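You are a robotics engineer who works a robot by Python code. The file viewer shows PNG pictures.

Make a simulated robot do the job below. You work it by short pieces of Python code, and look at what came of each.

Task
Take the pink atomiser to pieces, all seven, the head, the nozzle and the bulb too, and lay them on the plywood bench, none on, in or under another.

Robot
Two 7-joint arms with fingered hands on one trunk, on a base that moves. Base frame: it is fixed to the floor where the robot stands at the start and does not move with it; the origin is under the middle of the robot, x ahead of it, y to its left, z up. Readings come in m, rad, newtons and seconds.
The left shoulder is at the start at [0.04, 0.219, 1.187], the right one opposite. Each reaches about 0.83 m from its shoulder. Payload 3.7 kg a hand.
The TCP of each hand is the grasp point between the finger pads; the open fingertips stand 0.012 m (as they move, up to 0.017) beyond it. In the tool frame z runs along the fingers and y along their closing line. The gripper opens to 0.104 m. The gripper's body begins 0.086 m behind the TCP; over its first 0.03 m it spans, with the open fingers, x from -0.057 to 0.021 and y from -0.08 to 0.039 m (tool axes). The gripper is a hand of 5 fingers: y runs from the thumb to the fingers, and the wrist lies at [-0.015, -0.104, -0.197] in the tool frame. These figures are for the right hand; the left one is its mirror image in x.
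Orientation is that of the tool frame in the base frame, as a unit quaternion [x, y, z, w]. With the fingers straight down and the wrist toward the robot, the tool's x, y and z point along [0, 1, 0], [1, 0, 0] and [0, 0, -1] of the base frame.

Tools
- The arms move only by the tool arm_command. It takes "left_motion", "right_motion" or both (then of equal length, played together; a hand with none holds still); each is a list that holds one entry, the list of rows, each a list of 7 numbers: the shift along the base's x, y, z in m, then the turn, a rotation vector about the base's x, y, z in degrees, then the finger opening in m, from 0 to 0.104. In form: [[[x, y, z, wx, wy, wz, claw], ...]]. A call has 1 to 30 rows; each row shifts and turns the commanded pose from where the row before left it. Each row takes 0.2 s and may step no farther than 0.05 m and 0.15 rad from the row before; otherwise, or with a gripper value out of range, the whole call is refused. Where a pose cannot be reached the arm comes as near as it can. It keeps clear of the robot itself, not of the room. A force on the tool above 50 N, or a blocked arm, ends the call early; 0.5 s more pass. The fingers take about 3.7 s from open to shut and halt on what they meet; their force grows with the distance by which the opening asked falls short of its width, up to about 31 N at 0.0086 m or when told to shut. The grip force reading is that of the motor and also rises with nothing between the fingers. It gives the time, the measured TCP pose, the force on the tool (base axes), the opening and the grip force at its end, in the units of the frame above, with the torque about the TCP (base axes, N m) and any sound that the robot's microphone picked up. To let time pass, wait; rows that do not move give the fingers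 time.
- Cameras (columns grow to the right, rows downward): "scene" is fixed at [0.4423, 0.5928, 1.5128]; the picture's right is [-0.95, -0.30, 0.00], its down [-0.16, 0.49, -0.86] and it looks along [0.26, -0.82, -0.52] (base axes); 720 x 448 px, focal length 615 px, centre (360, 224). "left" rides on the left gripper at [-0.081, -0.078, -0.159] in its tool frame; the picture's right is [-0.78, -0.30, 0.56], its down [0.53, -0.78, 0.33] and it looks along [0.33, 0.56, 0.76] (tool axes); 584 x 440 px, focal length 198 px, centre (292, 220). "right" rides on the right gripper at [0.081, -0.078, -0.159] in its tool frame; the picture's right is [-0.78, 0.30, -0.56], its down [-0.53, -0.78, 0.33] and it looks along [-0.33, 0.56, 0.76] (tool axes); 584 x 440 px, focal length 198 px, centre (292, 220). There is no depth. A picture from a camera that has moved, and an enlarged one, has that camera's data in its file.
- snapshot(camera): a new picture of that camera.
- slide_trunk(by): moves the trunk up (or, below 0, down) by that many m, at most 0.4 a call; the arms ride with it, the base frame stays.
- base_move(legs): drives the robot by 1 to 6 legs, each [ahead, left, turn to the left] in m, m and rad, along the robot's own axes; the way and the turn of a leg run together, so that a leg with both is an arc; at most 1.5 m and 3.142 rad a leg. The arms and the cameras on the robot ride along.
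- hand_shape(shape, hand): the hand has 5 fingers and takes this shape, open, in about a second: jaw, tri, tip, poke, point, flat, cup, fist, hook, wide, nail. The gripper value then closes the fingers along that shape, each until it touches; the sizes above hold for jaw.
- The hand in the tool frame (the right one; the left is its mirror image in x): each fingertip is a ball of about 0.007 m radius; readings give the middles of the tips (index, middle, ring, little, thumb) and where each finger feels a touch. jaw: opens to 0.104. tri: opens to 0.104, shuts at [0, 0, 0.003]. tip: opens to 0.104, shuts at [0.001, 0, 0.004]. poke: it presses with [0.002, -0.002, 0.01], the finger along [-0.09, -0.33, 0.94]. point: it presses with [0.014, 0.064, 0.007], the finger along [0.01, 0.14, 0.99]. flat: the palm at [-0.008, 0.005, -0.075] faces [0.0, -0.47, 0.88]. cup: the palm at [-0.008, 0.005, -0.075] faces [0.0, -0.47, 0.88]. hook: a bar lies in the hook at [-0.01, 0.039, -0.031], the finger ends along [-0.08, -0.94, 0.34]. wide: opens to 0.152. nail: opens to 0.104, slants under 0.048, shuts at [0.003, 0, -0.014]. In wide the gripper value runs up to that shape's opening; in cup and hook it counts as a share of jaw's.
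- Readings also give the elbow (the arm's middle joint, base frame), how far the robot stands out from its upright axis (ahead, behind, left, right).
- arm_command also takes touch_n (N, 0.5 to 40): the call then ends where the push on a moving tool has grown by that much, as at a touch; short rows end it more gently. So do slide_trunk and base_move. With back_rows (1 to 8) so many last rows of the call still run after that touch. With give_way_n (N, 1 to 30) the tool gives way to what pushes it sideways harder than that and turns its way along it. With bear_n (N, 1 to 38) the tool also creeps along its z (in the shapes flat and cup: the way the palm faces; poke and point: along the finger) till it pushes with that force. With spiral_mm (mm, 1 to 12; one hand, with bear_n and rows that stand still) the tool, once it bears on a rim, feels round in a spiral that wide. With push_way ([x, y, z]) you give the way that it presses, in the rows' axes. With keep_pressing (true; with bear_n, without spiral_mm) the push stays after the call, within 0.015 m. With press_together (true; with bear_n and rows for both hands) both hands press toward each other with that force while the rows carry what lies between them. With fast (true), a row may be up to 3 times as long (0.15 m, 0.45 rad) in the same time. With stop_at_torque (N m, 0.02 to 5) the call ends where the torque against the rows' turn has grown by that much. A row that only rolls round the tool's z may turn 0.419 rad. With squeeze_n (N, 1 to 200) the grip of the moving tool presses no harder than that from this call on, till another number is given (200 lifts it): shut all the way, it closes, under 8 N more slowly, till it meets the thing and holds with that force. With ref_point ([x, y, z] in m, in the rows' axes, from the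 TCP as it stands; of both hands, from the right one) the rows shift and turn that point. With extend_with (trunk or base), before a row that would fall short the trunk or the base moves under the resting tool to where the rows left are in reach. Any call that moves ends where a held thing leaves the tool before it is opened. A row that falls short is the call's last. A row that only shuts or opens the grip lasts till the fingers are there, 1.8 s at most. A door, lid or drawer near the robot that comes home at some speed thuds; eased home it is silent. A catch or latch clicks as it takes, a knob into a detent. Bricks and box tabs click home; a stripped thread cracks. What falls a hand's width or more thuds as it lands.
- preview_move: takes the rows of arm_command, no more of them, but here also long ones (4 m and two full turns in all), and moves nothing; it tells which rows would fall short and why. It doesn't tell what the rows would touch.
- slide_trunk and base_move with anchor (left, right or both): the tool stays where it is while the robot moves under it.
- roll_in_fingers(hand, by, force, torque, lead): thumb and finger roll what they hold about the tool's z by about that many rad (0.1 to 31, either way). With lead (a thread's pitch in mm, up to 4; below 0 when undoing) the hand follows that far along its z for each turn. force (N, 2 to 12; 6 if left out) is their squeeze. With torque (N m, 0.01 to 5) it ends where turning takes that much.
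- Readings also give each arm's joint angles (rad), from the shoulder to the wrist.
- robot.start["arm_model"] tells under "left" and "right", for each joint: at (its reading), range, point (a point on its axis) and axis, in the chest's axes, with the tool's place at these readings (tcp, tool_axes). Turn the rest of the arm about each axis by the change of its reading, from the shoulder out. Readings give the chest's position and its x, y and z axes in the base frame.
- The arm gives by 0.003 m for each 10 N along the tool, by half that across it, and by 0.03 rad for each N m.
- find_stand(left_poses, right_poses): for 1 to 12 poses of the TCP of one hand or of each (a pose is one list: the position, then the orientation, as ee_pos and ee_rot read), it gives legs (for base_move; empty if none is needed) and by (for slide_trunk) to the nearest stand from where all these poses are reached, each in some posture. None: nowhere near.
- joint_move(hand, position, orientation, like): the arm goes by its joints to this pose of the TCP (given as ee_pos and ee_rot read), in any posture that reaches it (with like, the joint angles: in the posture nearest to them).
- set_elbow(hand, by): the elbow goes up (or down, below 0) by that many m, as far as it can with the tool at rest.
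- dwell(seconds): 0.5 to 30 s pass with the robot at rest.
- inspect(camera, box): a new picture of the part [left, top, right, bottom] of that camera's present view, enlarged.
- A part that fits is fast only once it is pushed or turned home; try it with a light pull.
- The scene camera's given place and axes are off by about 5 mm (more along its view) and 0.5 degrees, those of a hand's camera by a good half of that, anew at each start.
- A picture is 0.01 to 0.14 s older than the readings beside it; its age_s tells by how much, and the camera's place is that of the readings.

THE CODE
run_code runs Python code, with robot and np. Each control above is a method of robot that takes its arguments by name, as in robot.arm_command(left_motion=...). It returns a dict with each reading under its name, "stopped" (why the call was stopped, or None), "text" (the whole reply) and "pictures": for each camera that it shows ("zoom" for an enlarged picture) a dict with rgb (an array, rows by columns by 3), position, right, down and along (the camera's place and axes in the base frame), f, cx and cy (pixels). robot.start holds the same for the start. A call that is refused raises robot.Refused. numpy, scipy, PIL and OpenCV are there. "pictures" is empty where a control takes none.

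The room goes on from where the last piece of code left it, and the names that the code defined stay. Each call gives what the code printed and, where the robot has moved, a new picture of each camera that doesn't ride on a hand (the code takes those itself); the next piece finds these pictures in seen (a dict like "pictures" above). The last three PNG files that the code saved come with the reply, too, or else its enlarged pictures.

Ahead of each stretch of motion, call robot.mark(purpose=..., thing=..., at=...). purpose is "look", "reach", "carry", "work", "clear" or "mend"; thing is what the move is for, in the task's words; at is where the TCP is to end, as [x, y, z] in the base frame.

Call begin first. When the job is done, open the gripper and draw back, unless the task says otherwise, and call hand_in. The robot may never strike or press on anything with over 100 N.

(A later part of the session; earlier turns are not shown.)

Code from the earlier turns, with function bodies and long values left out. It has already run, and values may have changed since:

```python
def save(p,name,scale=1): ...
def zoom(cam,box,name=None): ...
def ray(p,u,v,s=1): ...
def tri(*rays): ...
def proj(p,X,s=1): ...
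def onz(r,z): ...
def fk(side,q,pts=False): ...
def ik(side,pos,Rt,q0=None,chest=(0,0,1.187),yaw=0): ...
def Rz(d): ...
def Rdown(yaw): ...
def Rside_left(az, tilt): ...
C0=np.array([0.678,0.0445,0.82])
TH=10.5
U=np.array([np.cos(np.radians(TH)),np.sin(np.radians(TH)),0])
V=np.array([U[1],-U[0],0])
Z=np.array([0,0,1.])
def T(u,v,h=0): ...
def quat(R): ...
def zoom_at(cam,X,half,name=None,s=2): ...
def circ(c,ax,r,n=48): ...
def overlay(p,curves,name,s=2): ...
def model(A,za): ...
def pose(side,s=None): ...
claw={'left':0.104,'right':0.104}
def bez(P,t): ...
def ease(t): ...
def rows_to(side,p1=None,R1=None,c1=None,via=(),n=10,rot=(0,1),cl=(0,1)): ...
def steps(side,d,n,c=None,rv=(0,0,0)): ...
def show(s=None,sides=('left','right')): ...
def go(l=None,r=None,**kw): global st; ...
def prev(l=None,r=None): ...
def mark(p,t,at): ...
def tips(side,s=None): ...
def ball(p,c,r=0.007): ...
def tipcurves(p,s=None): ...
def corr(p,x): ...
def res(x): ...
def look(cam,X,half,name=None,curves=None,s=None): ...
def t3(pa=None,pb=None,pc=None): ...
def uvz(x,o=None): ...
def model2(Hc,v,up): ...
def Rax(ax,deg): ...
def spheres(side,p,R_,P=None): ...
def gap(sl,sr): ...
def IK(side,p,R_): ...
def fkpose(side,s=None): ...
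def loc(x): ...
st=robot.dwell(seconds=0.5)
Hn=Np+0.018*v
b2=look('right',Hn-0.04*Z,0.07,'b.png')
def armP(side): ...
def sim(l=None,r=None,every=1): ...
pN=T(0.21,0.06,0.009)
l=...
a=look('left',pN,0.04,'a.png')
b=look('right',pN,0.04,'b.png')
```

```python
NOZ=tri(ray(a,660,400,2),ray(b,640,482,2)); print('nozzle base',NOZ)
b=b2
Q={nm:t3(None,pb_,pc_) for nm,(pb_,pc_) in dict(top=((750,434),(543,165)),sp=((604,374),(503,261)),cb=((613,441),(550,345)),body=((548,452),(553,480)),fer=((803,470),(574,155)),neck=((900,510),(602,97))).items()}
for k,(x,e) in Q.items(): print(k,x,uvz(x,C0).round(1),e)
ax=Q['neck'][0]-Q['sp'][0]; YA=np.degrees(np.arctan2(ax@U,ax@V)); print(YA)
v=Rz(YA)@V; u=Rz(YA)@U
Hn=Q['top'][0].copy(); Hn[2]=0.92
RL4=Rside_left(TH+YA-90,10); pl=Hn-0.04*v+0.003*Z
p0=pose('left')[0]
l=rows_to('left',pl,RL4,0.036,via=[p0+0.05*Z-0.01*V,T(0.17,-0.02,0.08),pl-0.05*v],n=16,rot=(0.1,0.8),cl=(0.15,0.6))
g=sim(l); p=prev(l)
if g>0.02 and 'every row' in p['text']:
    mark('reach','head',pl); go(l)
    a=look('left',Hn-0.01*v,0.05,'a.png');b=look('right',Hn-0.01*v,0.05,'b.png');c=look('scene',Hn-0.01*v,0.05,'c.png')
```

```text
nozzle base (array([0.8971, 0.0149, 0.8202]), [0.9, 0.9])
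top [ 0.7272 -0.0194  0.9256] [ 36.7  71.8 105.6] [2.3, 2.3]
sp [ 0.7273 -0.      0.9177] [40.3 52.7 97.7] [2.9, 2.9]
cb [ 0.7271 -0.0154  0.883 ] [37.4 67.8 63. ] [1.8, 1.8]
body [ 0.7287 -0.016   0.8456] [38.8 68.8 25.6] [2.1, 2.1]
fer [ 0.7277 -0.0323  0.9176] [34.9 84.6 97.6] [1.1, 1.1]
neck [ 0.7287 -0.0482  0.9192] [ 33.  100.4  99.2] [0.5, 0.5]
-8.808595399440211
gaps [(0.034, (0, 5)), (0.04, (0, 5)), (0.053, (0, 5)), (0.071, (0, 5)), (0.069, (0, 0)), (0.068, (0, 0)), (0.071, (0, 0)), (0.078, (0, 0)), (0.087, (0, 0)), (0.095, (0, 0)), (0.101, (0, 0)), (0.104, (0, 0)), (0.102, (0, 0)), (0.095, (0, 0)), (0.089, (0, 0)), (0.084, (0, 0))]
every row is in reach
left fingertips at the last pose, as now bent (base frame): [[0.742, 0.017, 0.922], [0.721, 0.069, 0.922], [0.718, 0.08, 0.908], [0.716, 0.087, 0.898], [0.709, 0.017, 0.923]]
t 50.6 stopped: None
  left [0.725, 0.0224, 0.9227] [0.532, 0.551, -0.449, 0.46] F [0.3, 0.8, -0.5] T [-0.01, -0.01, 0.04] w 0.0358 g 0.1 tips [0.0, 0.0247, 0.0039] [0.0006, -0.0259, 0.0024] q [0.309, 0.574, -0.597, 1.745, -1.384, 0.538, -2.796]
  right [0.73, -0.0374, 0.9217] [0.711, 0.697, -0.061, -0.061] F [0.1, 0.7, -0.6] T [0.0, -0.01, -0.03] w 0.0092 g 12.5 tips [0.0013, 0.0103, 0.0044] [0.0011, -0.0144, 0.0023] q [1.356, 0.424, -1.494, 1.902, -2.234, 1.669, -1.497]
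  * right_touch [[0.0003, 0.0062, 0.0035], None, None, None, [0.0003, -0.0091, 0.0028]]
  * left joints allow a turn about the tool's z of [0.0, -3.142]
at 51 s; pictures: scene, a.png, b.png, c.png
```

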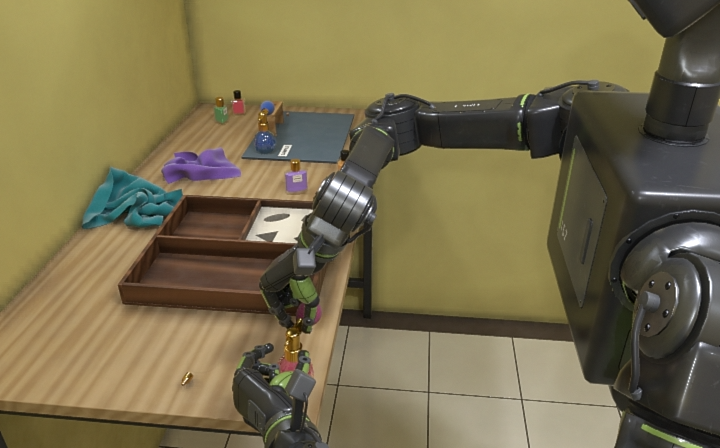

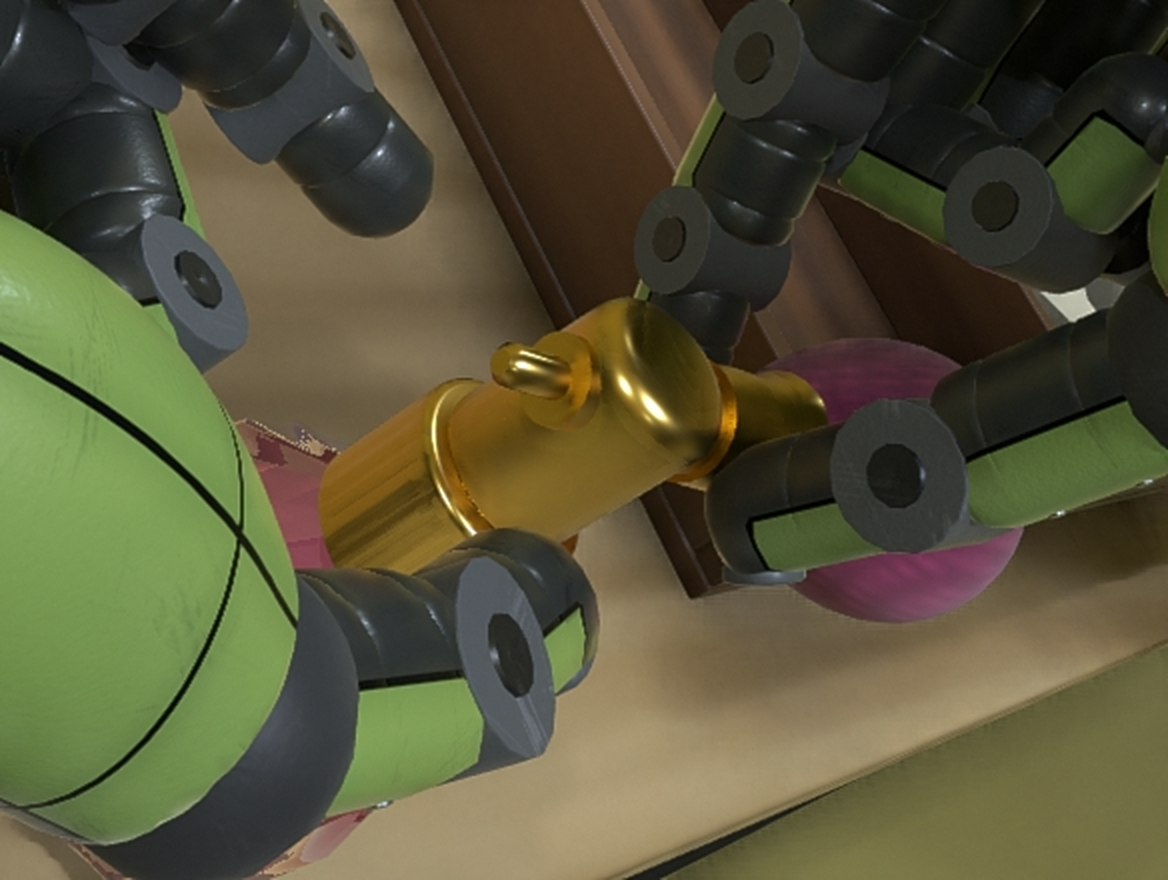

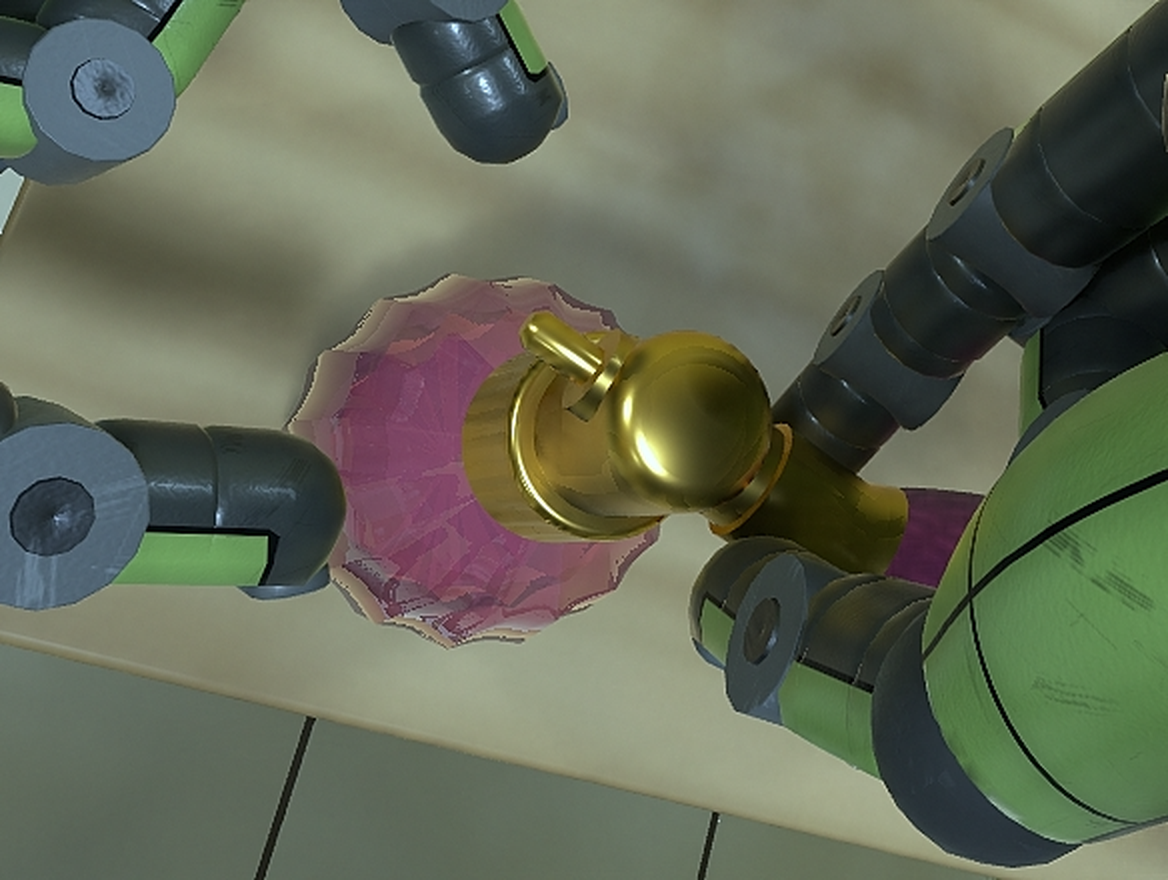

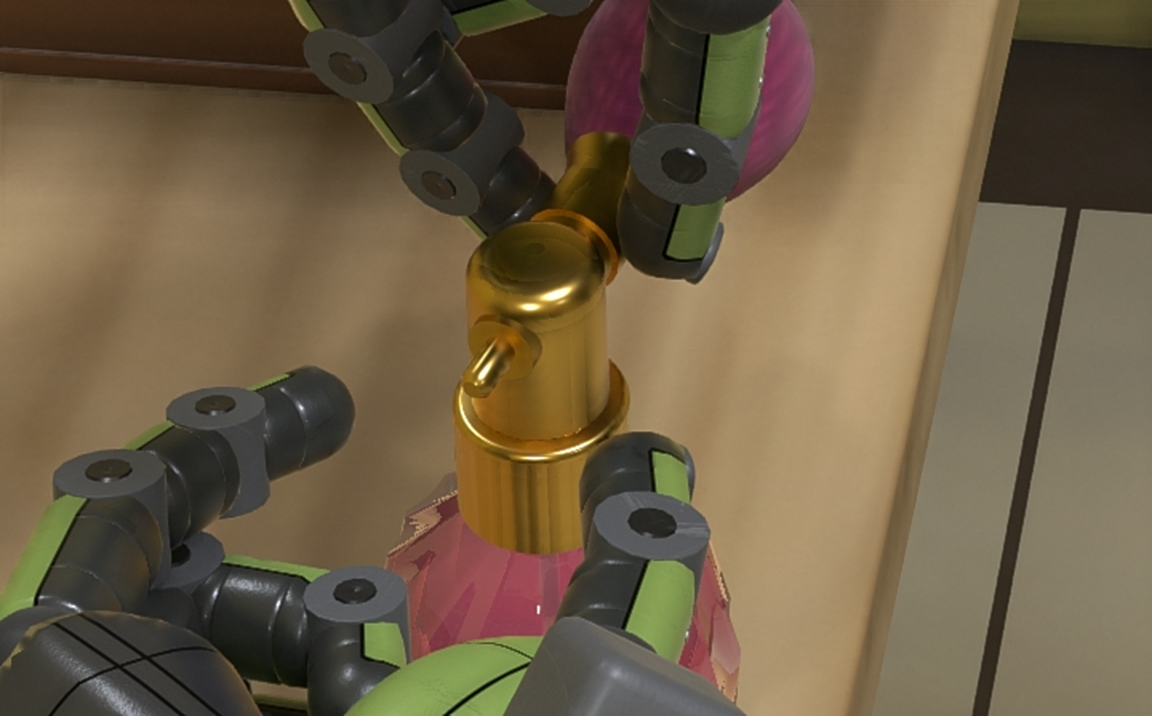

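```python
Q=dict(sp=t3((506,365),(530,326),(476,386)),sh=t3((557,382),(589,374),(501,350)),top=t3((672,370),(693,418),(535,263)),fer=t3((686,424),(753,481),(576,252)),neck=t3((770,437),(862,544),(613,176)),
 li=t3((373,177),(494,98),(309,412)),lt=t3((518,607),(266,508),(630,478)))
for k,(x,e) in Q.items(): print(k,loc(x),e)
mid=(Q['li'][0]+Q['lt'][0])/2; print('mid',loc(mid),loc((tips('left')[0]+tips('left')[4])/2))
Hc=(Q['sh'][0]+Q['fer'][0])/2; ax=Q['neck'][0]-Q['sp'][0]; print(loc(Hc),np.degrees(np.arctan2(ax@U,ax@V)))
d=Hc-0.002*Z+0.0003*v+0.001*u-mid; print(d@u,d@v,d[2])
if np.linalg.norm(d-0.038*v)<0.008:
    mark('reach','head',pose('left')[0]+d)
    go(rows_to('left',pose('left')[0]+d,None,0.03,n=6))
    a=look('left',Hn,0.04,'a.png');b=look('right',Hn,0.04,'b.png');c=look('scene',Hn,0.04,'c.png')
```

```text
sp [  3.5 -22.5   1.2] [0.6, 0.8, 0.6]
sh [  2.4 -14.1   1.2] [0.7, 1.2, 1.0]
top [ 0.7 -3.7  9.7] [0.6, 0.8, 0.9]
fer [-0.1  9.7  1. ] [0.6, 0.7, 0.9]
neck [-0.9 25.2  2.9] [0.3, 0.8, 0.9]
li [ 23.4 -38.1   4.4] [0.4, 0.5, 0.1]
lt [-26.7 -39.3   4.9] [0.3, 0.7, 0.4]
mid [ -1.6 -38.7   4.7] [ -1.6 -38.8   1.9]
[ 1.1 -2.2  1.1] -14.135589131215939
0.0037748432424192574 0.03679617511410535 -0.005570620406179838
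t 52.3 stopped: None
  left [0.7314, -0.0174, 0.9166] [0.533, 0.55, -0.448, 0.46] F [-0.4, 0.0, 0.1] T [0.0, 0.0, 0.01] w 0.029 g 0.0 tips [0.0001, 0.0222, 0.0039] [-0.0002, -0.0228, 0.0034] q [0.344, 0.51, -0.686, 1.735, -1.508, 0.469, -2.709]
  right [0.73, -0.0374, 0.9217] [0.712, 0.697, -0.061, -0.061] F [-0.9, 1.1, 0.5] T [0.0, 0.03, -0.04] w 0.0093 g 12.0 tips [0.0013, 0.0103, 0.0044] [0.0004, -0.0139, 0.0023] q [1.356, 0.424, -1.494, 1.902, -2.234, 1.669, -1.497]
  * right_touch [[0.0008, 0.0059, 0.0028], None, None, None, [0.0003, -0.0084, 0.003]]
  * left joints allow a turn about the tool's z of [0.0, 0.0]
at 52 s; pictures: scene, a.png, b.png, c.png
```

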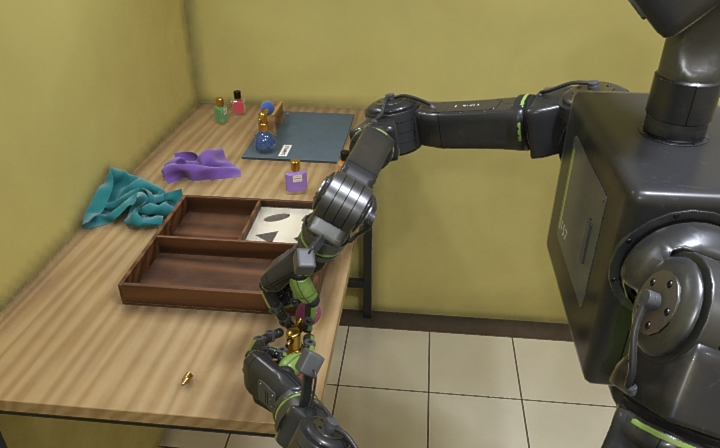

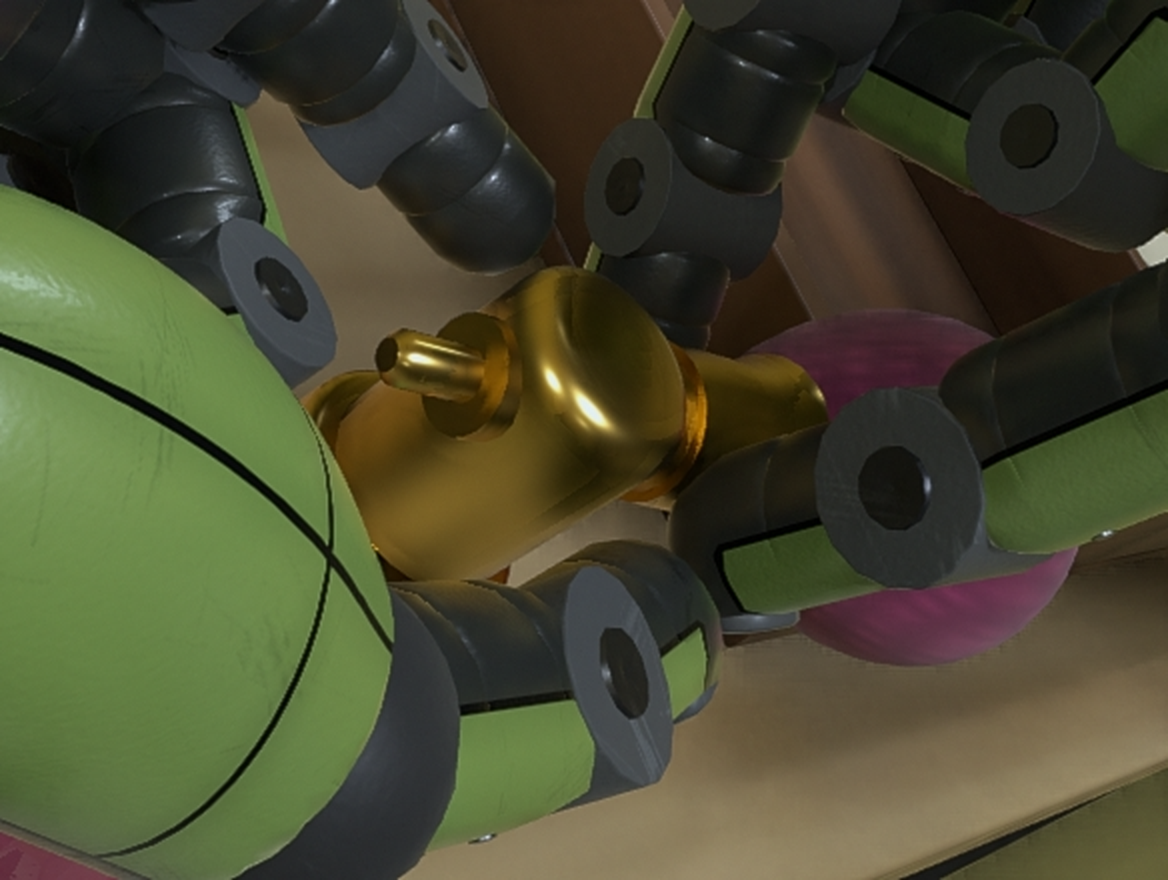

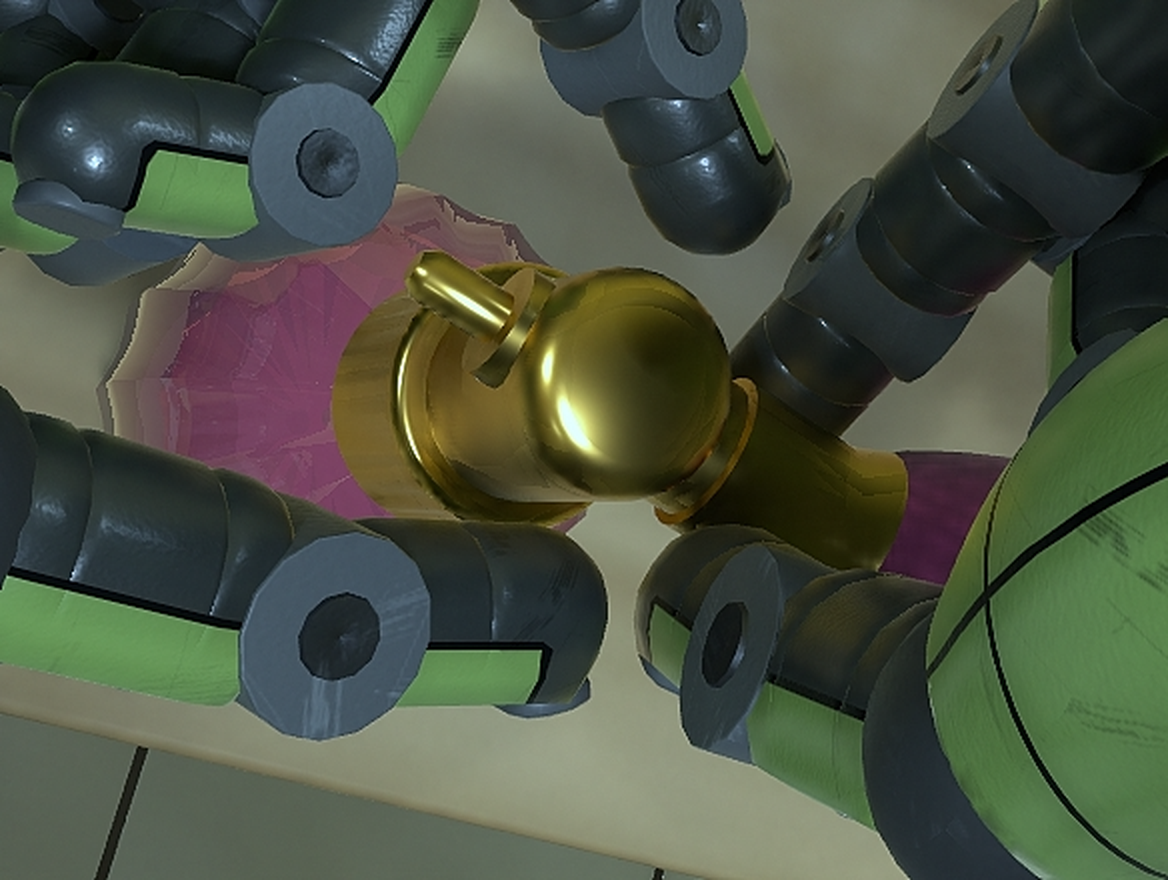

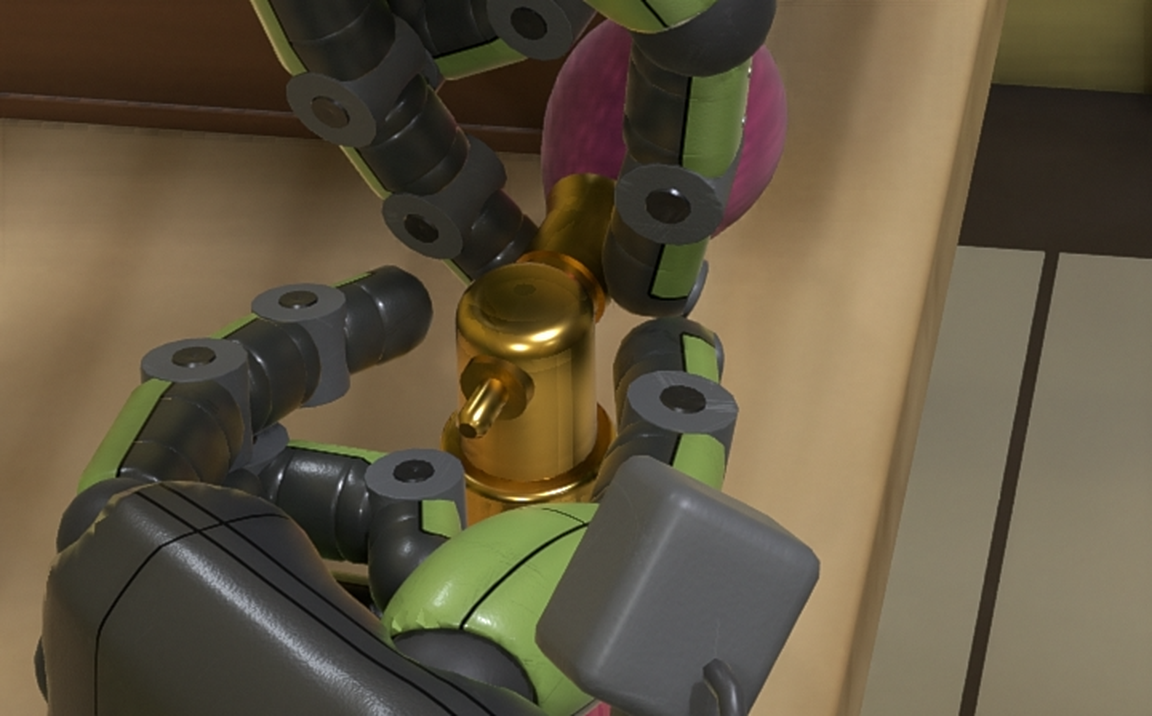

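```python
mark('reach','head',pose('left')[0])
go(steps('left',[0,0,0],2,0.0),squeeze_n=14)
YA=-13.5; v=Rz(YA)@V; u=Rz(YA)@U
if 0.012<st['left_gripper_width']<0.022 and np.linalg.norm(st['left_ft_force'])<4:
    mark('work','bulb',pose('right')[0]+0.012*v)
    go(l=steps('left',-0.002*v,6)+steps('left',[0,0,0],2),r=steps('right',0.007*v,6)+steps('right',[0,0,0],2),squeeze_n=15)
a=look('left',Hn,0.04,'a.png');b=look('right',Hn,0.04,'b.png');c=look('scene',Hn,0.04,'c.png')
```

```text
t 54.0 stopped: None
  left [0.7308, -0.0189, 0.9167] [0.533, 0.551, -0.449, 0.46] F [-2.2, -1.5, 0.2] T [0.02, 0.01, -0.01] w 0.014 g 14.2 tips [0.0001, 0.0123, 0.0046] [0.0007, -0.0147, 0.0024] q [0.342, 0.51, -0.686, 1.735, -1.508, 0.469, -2.707]
  right [0.7303, -0.0372, 0.9217] [0.712, 0.697, -0.061, -0.061] F [1.2, 1.0, 0.6] T [0.01, 0.0, 0.01] w 0.0093 g 14.2 tips [0.0013, 0.0103, 0.0044] [0.0004, -0.0139, 0.0023] q [1.356, 0.422, -1.494, 1.901, -2.234, 1.667, -1.497]
  * left_mean force [-0.99, -0.54, 0.0]
  * left_touch [[-0.0003, 0.0098, 0.0036], None, None, None, [0.001, -0.0096, 0.0019]]
  * right_mean force [0.94, 0.66, 0.09]
  * right_touch [[0.0002, 0.0056, 0.0026], None, None, None, [-0.0001, -0.0085, 0.0036]]
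  * left joints allow a turn about the tool's z of [0.0, 0.0]
t 55.7 stopped: None
  left [0.7315, -0.0152, 0.9166] [0.533, 0.551, -0.449, 0.46] F [0.2, -1.0, 0.7] T [0.02, 0.02, -0.03] w 0.0134 g 14.8 tips [0.0002, 0.0139, 0.0037] [0.0007, -0.0147, 0.0024] q [0.342, 0.511, -0.679, 1.731, -1.496, 0.475, -2.719]
  right [0.7274, -0.0452, 0.9221] [0.712, 0.697, -0.061, -0.062] F [-0.6, 0.0, 0.6] T [0.02, -0.03, -0.01] w 0.0094 g 15.1 tips [0.0013, 0.0103, 0.0044] [0.0018, -0.0136, 0.0031] q [1.356, 0.447, -1.494, 1.925, -2.234, 1.667, -1.497]
  * left_mean force [0.39, -1.09, 0.26]
  * left_touch [[0.0004, 0.0102, 0.0034], None, None, None, [-0.0002, -0.0099, 0.0024]]
  * right_mean force [-0.19, -0.46, 0.35]
  * right_touch [[0.0012, 0.0069, 0.0035], None, None, None, [0.001, -0.0091, 0.0035]]
  * left joints allow a turn about the tool's z of [0.0, 0.0]
  * right joints allow a turn about the tool's z of [5.061, -1.222]
  * heard pop
at 56 s; pictures: scene, a.png, b.png, c.png
```

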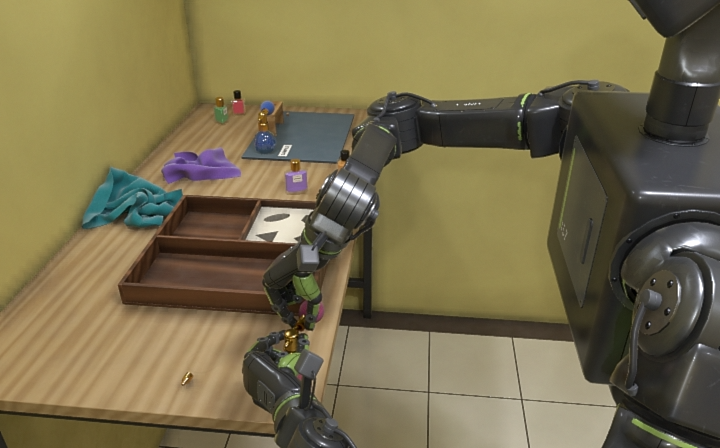

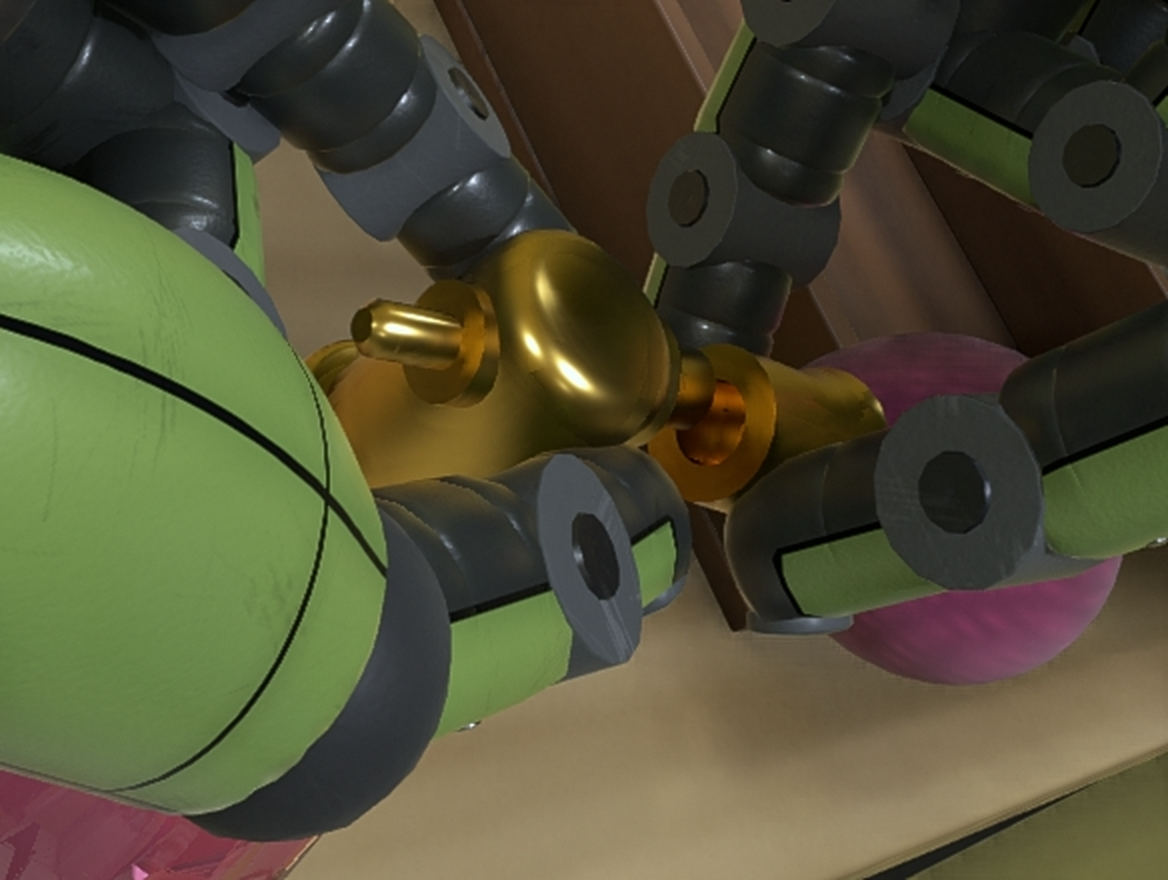

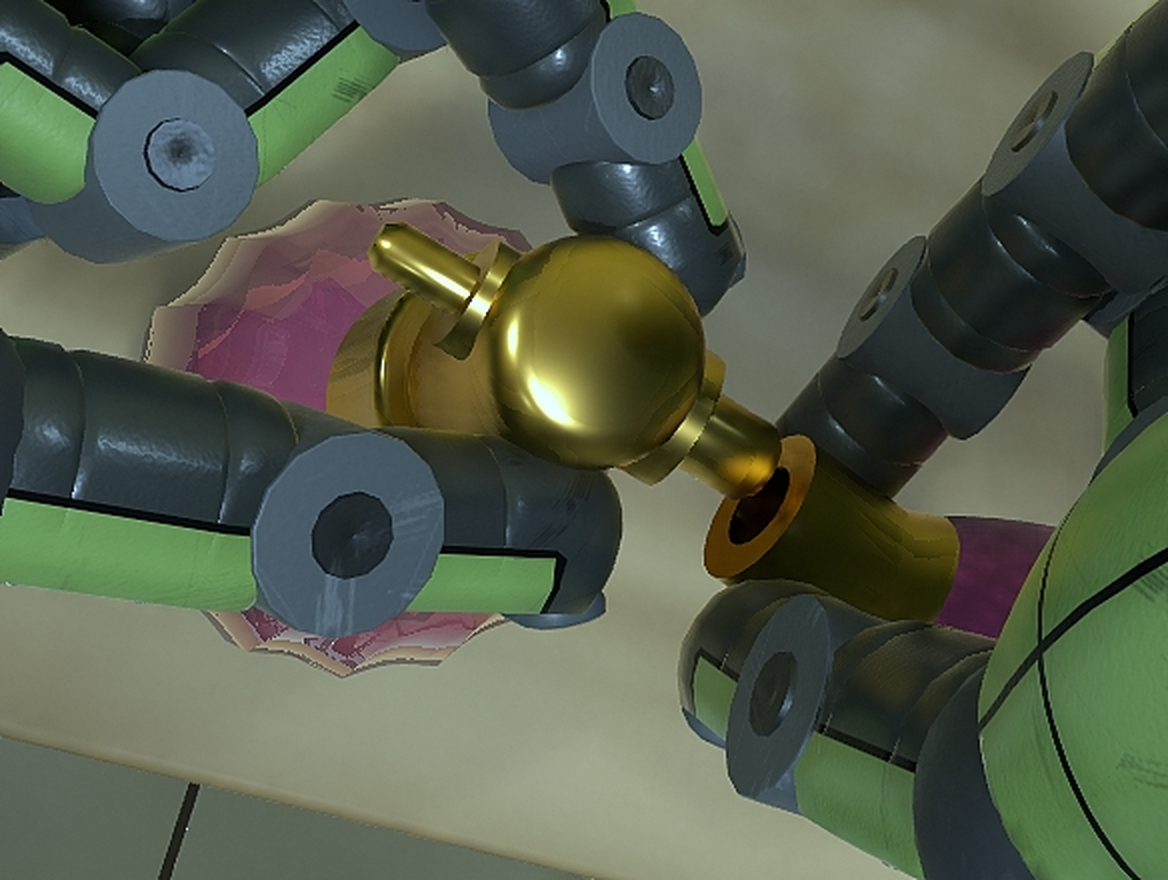

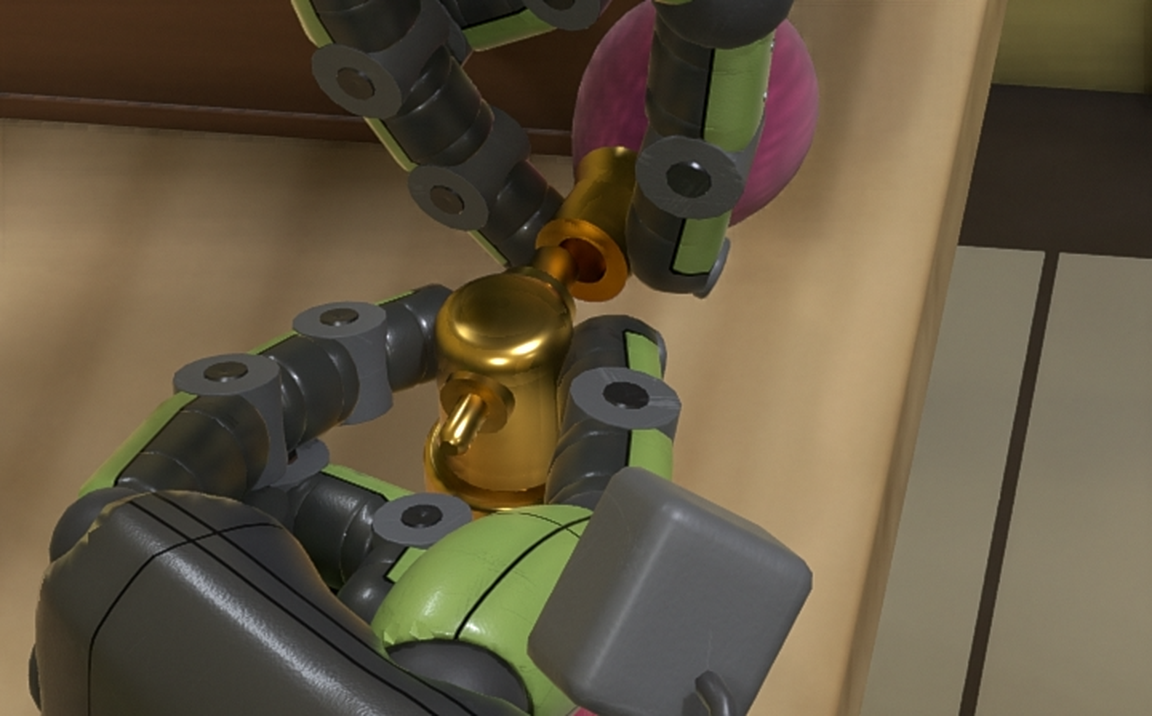

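```python
def Rside_right(az,tilt):
    a_=np.radians(az);t=np.radians(tilt)
    z=np.array([np.cos(a_)*np.cos(t),np.sin(a_)*np.cos(t),-np.sin(t)]); y=np.array([np.sin(a_),-np.cos(a_),0]); return np.c_[np.cross(y,z),y,z]
pB=T(0.215,0.135,0.013); RB=Rside_right(TH+90,98)
p0=pose('right')[0]
r=rows_to('right',pB+0.022*Z,RB,0.0,via=[p0+0.055*v,T(0.12,0.16,0.11),pB+0.07*Z],n=18,rot=(0.15,0.9))
RL5=Rside_left(-80,25); pl=T(0.038,0.069,0.045)-0.075*RL5[:,2]
q0=pose('left')[0]; claw['left']=0.036
l=steps('left',[0,0,0],2,0.0)+steps('left',0.002*v,2,0.0)+steps('left',[0,0,0],4,0.036)+rows_to('left',pl,RL5,0.08,via=[q0-0.06*v],n=10,rot=(0.2,1))
g=sim(l,r); p=prev(l,r)
if g>0.02 and 'every row' in p['text']:
    mark('carry','bulb',pB); go(l,r,squeeze_n=12)
    a=look('left',pB+0.02*V+0.015*Z,0.06,'a.png');c=look('scene',T(0.13,0.12,0.04),0.09,'c.png')
```

```text
gaps [(0.066, (0, 0)), (0.072, (0, 0)), (0.078, (0, 0)), (0.083, (0, 0)), (0.089, (0, 0)), (0.094, (0, 0)), (0.098, (0, 0)), (0.103, (0, 0)), (0.112, (0, 0)), (0.108, (5, 0)), (0.104, (5, 0)), (0.1, (5, 0)), (0.097, (5, 0)), (0.095, (5, 0)), (0.093, (5, 0)), (0.091, (5, 0)), (0.09, (5, 0)), (0.09, (5, 0))]
every row is in reach
left fingertips at the last pose, as now bent (base frame): [[0.73, 0.048, 0.896], [0.704, 0.104, 0.915], [0.699, 0.118, 0.903], [0.697, 0.126, 0.893], [0.701, 0.044, 0.896]]
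right fingertips at the last pose, as now bent (base frame): [[0.925, -0.046, 0.851], [0.913, -0.048, 0.914], [0.913, -0.065, 0.923], [0.914, -0.076, 0.929], [0.901, -0.049, 0.852]]
t 59.8 stopped: None
  left [0.7153, 0.0489, 0.8969] [0.541, 0.647, -0.348, 0.41] F [0.0, 0.1, 0.3] T [0.0, -0.02, 0.02] w 0.0807 g 0.0 tips [-0.0007, 0.0474, 0.0038] [0.0005, -0.0478, 0.0024] q [0.278, 0.7, -0.642, 1.93, -2.061, 0.492, -2.217]
  right [0.9159, -0.0481, 0.8557] [0.64, 0.766, -0.044, 0.052] F [0.4, 0.4, 0.2] T [0.01, -0.02, -0.01] w 0.0093 g 11.9 tips [0.0021, 0.0088, 0.0037] [0.0006, -0.0139, 0.0018] q [1.332, 0.302, -1.613, 1.21, -2.396, 1.15, -2.044]
  * right_touch [[0.0006, 0.0052, 0.0038], None, None, None, [-0.0002, -0.0094, 0.0027]]
  * left joints allow a turn about the tool's z of [0.175, -5.934]
  * right joints allow a turn about the tool's z of [1.047, -0.524]
at 60 s; pictures: scene, a.png, c.png
```

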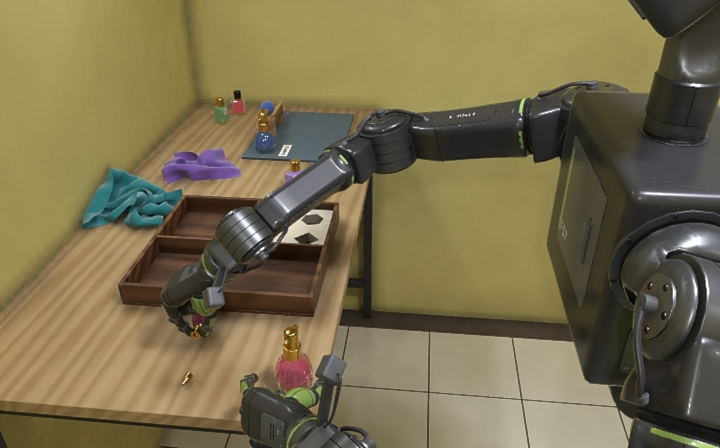

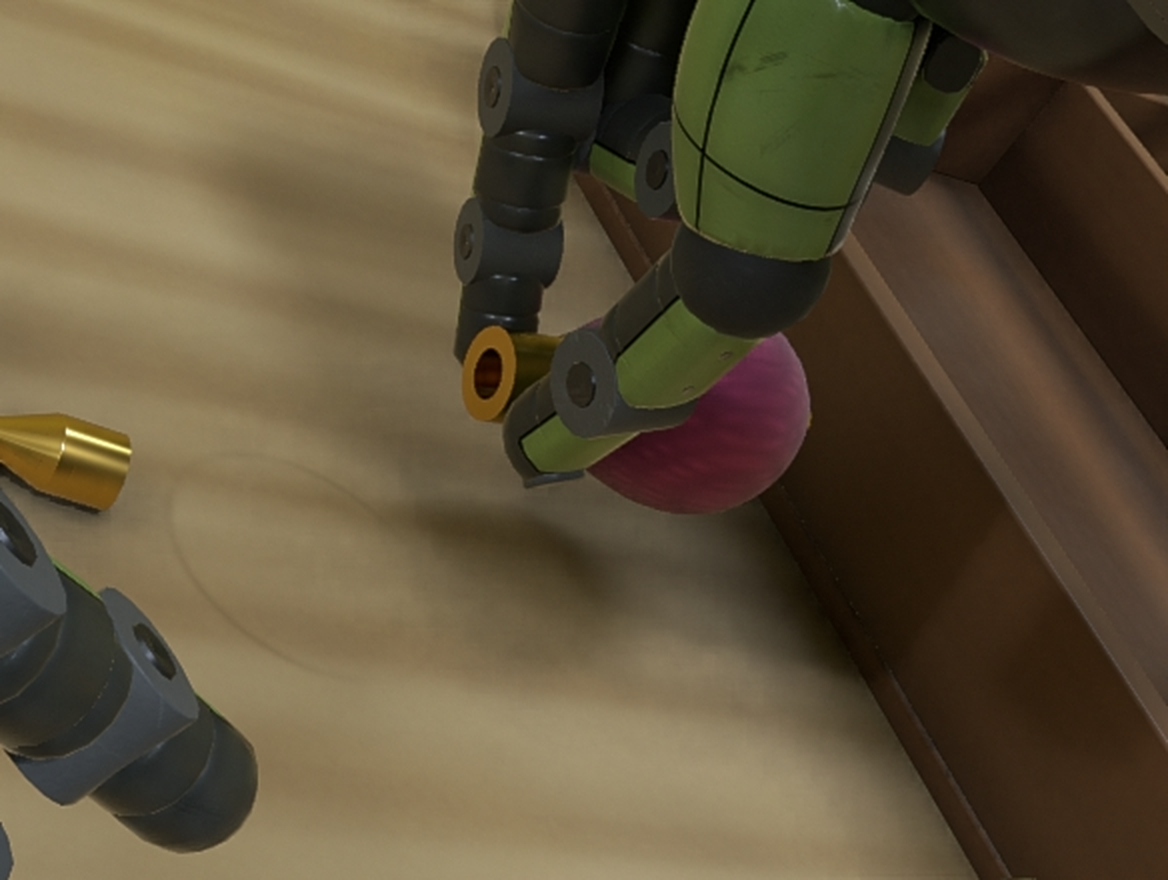

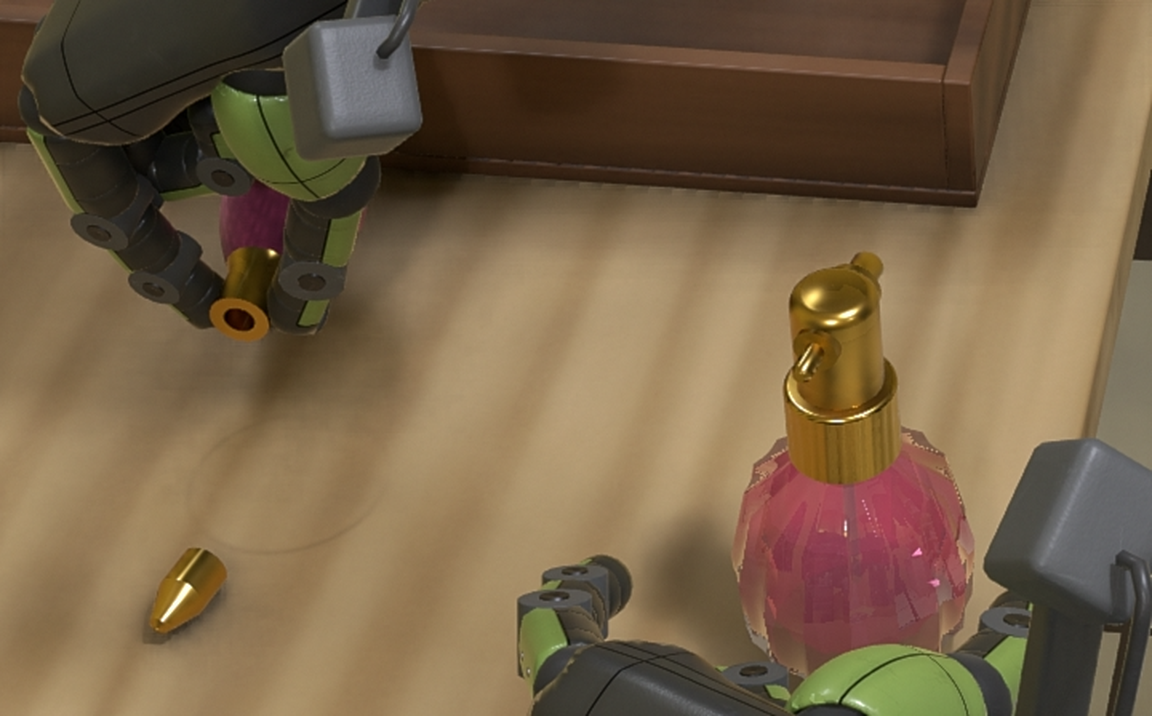

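```python
mark('carry','bulb',pB)
go(r=steps('right',-0.022*Z,10),touch_n=2.5,squeeze_n=6)
a=look('left',pB+0.02*V+0.005*Z,0.06,'a.png');c=look('scene',pB,0.05,'c.png')
```

```text
t 63.2 stopped: stopped in row 10 (right hand): the force on the tool changed by as much as was asked; the commanded pose now lies on the row's line, as far along as the tool got
  left [0.715, 0.049, 0.8971] [0.541, 0.646, -0.347, 0.411] F [0.1, 0.4, -0.2] T [0.01, 0.0, -0.01] w 0.0807 g 0.1 tips [-0.0007, 0.0474, 0.0038] [0.0005, -0.0478, 0.0024] q [0.278, 0.702, -0.642, 1.93, -2.058, 0.492, -2.218]
  right [0.915, -0.0469, 0.8328] [0.64, 0.766, -0.044, 0.052] F [-0.6, -0.9, 1.7] T [0.0, -0.01, 0.01] w 0.0089 g 5.7 tips [0.0009, 0.0099, 0.005] [0.0014, -0.0149, 0.0029] q [1.297, 0.283, -1.628, 1.169, -2.423, 1.112, -2.026]
  * right_touch [[0.0006, 0.0062, 0.005], None, None, None, [-0.0002, -0.0089, 0.0029]]
  * right joints allow a turn about the tool's z of [1.047, -0.524]
  * stopped in row 10 (right hand) the force on the tool changed by as much as was asked; the commanded pose now lies on the row's line, as far along as the tool got
at 63 s; pictures: scene, a.png, c.png
```

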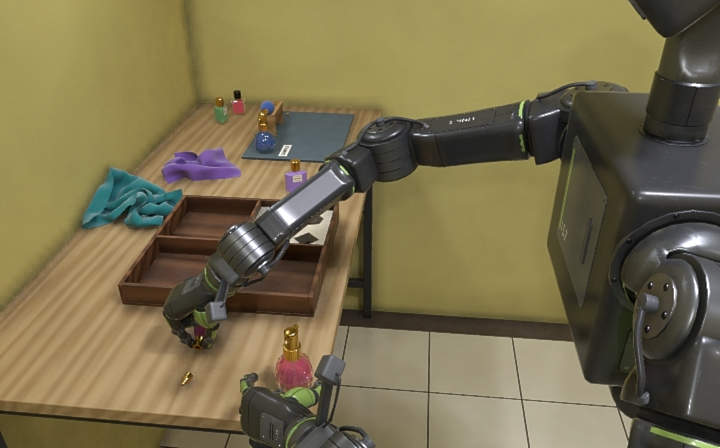

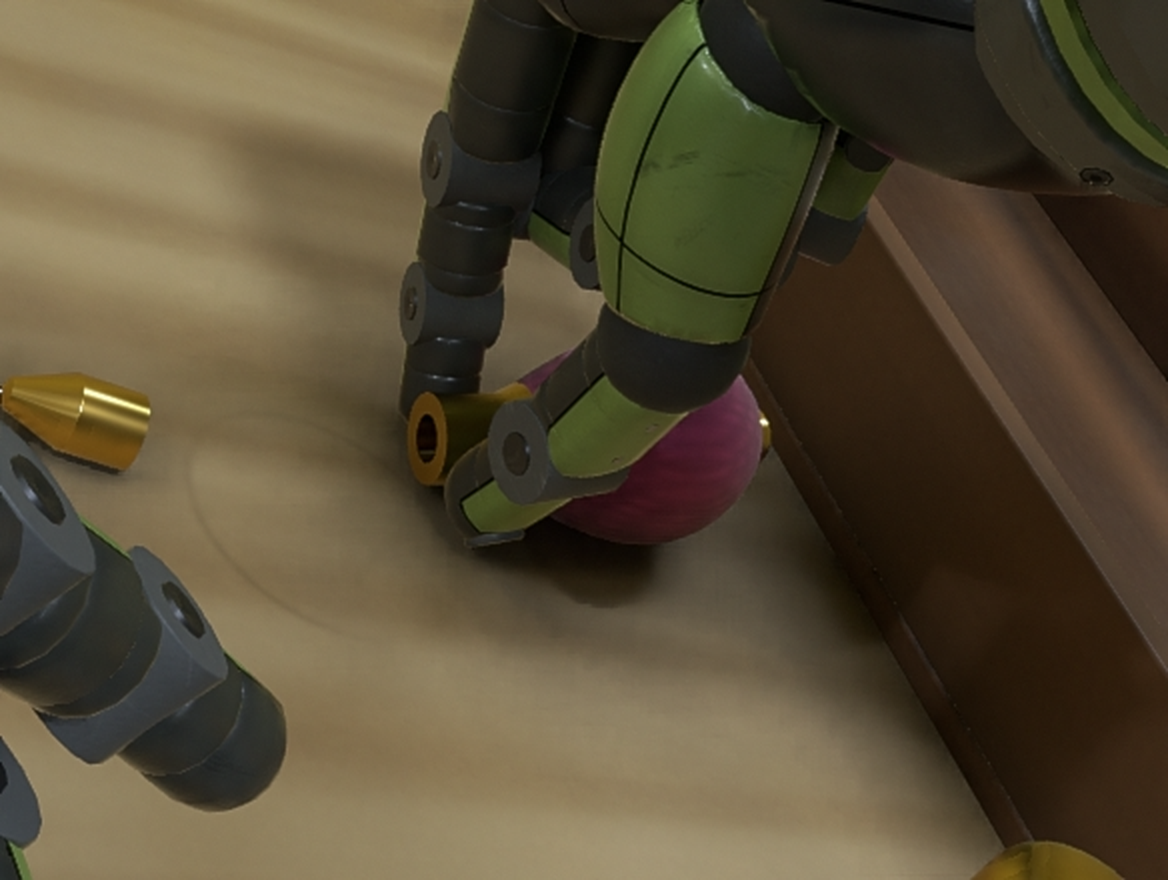

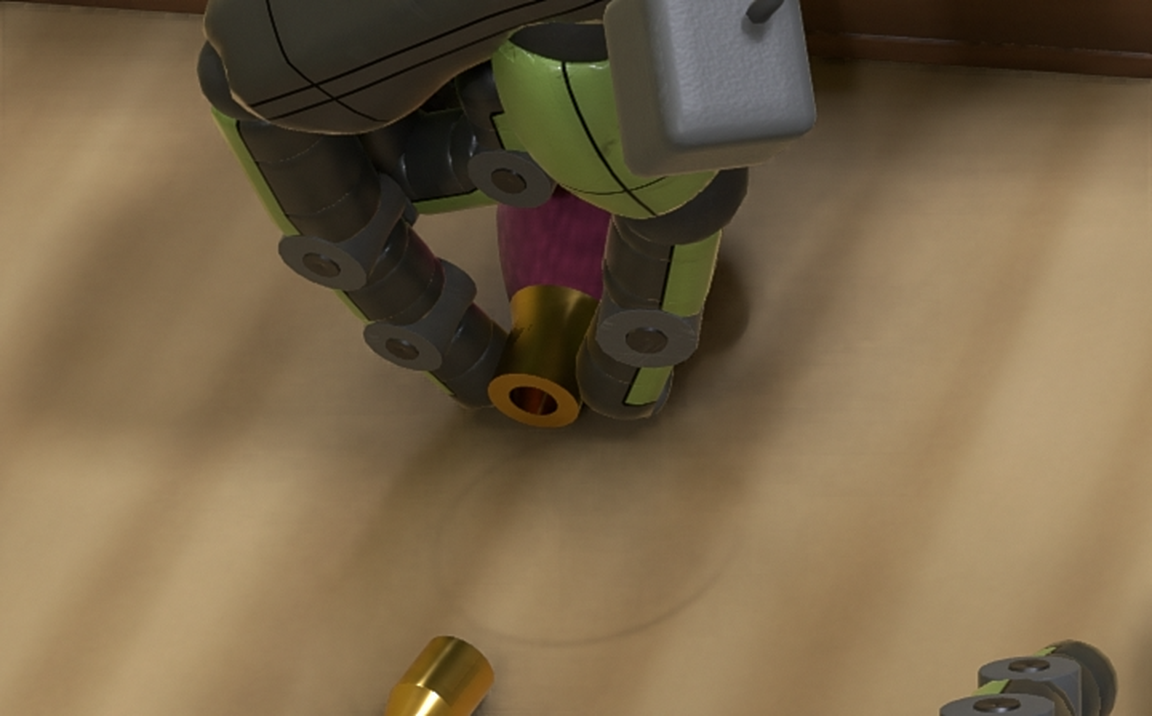

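```python
mark('clear','bulb',pose('right')[0])
go(r=steps('right',[0,0,0],1,0.0145)+steps('right',[0,0,0],1,0.018)+steps('right',[0,0,0],2,0.026))
mark('reach','bottle',T(0.038,0.069,0.04))
st=robot.hand_shape(shape='jaw',hand='left'); claw['left']=0.104; print(st['left_fingertips'])
b=look('right',pB+0.02*V,0.06,'b.png');a=look('left',T(0.038,0.069,0.055),0.07,'a.png');c=look('scene',T(0.038,0.069,0.055),0.06,'c.png')
```

```text
t 65.3 stopped: None
  left [0.715, 0.0491, 0.8971] [0.542, 0.646, -0.347, 0.411] F [0.2, 0.0, -0.2] T [0.02, -0.02, 0.02] w 0.0807 g 0.0 tips [-0.0007, 0.0474, 0.0038] [0.0005, -0.0478, 0.0024] q [0.276, 0.702, -0.642, 1.93, -2.059, 0.492, -2.218]
  right [0.915, -0.0467, 0.8325] [0.64, 0.766, -0.044, 0.052] F [0.7, 0.1, 0.7] T [-0.03, 0.04, -0.01] w 0.0282 g 0.1 tips [0.0004, 0.0214, 0.0037] [0.0004, -0.02, 0.003] q [1.297, 0.283, -1.628, 1.169, -2.423, 1.112, -2.026]
  * left_mean force [0.04, -0.17, -0.13]
  * right_mean force [-0.12, -0.05, 0.67]
  * right joints allow a turn about the tool's z of [1.047, -0.524]
[[-0.0061, 0.0571, 0.0036], [0.0099, 0.0534, 0.004], [0.0284, 0.054, 0.0011], [0.0434, 0.0469, -0.0148], [0.0004, -0.0595, 0.002]]
at 66 s; pictures: scene, b.png, a.png, c.png
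```

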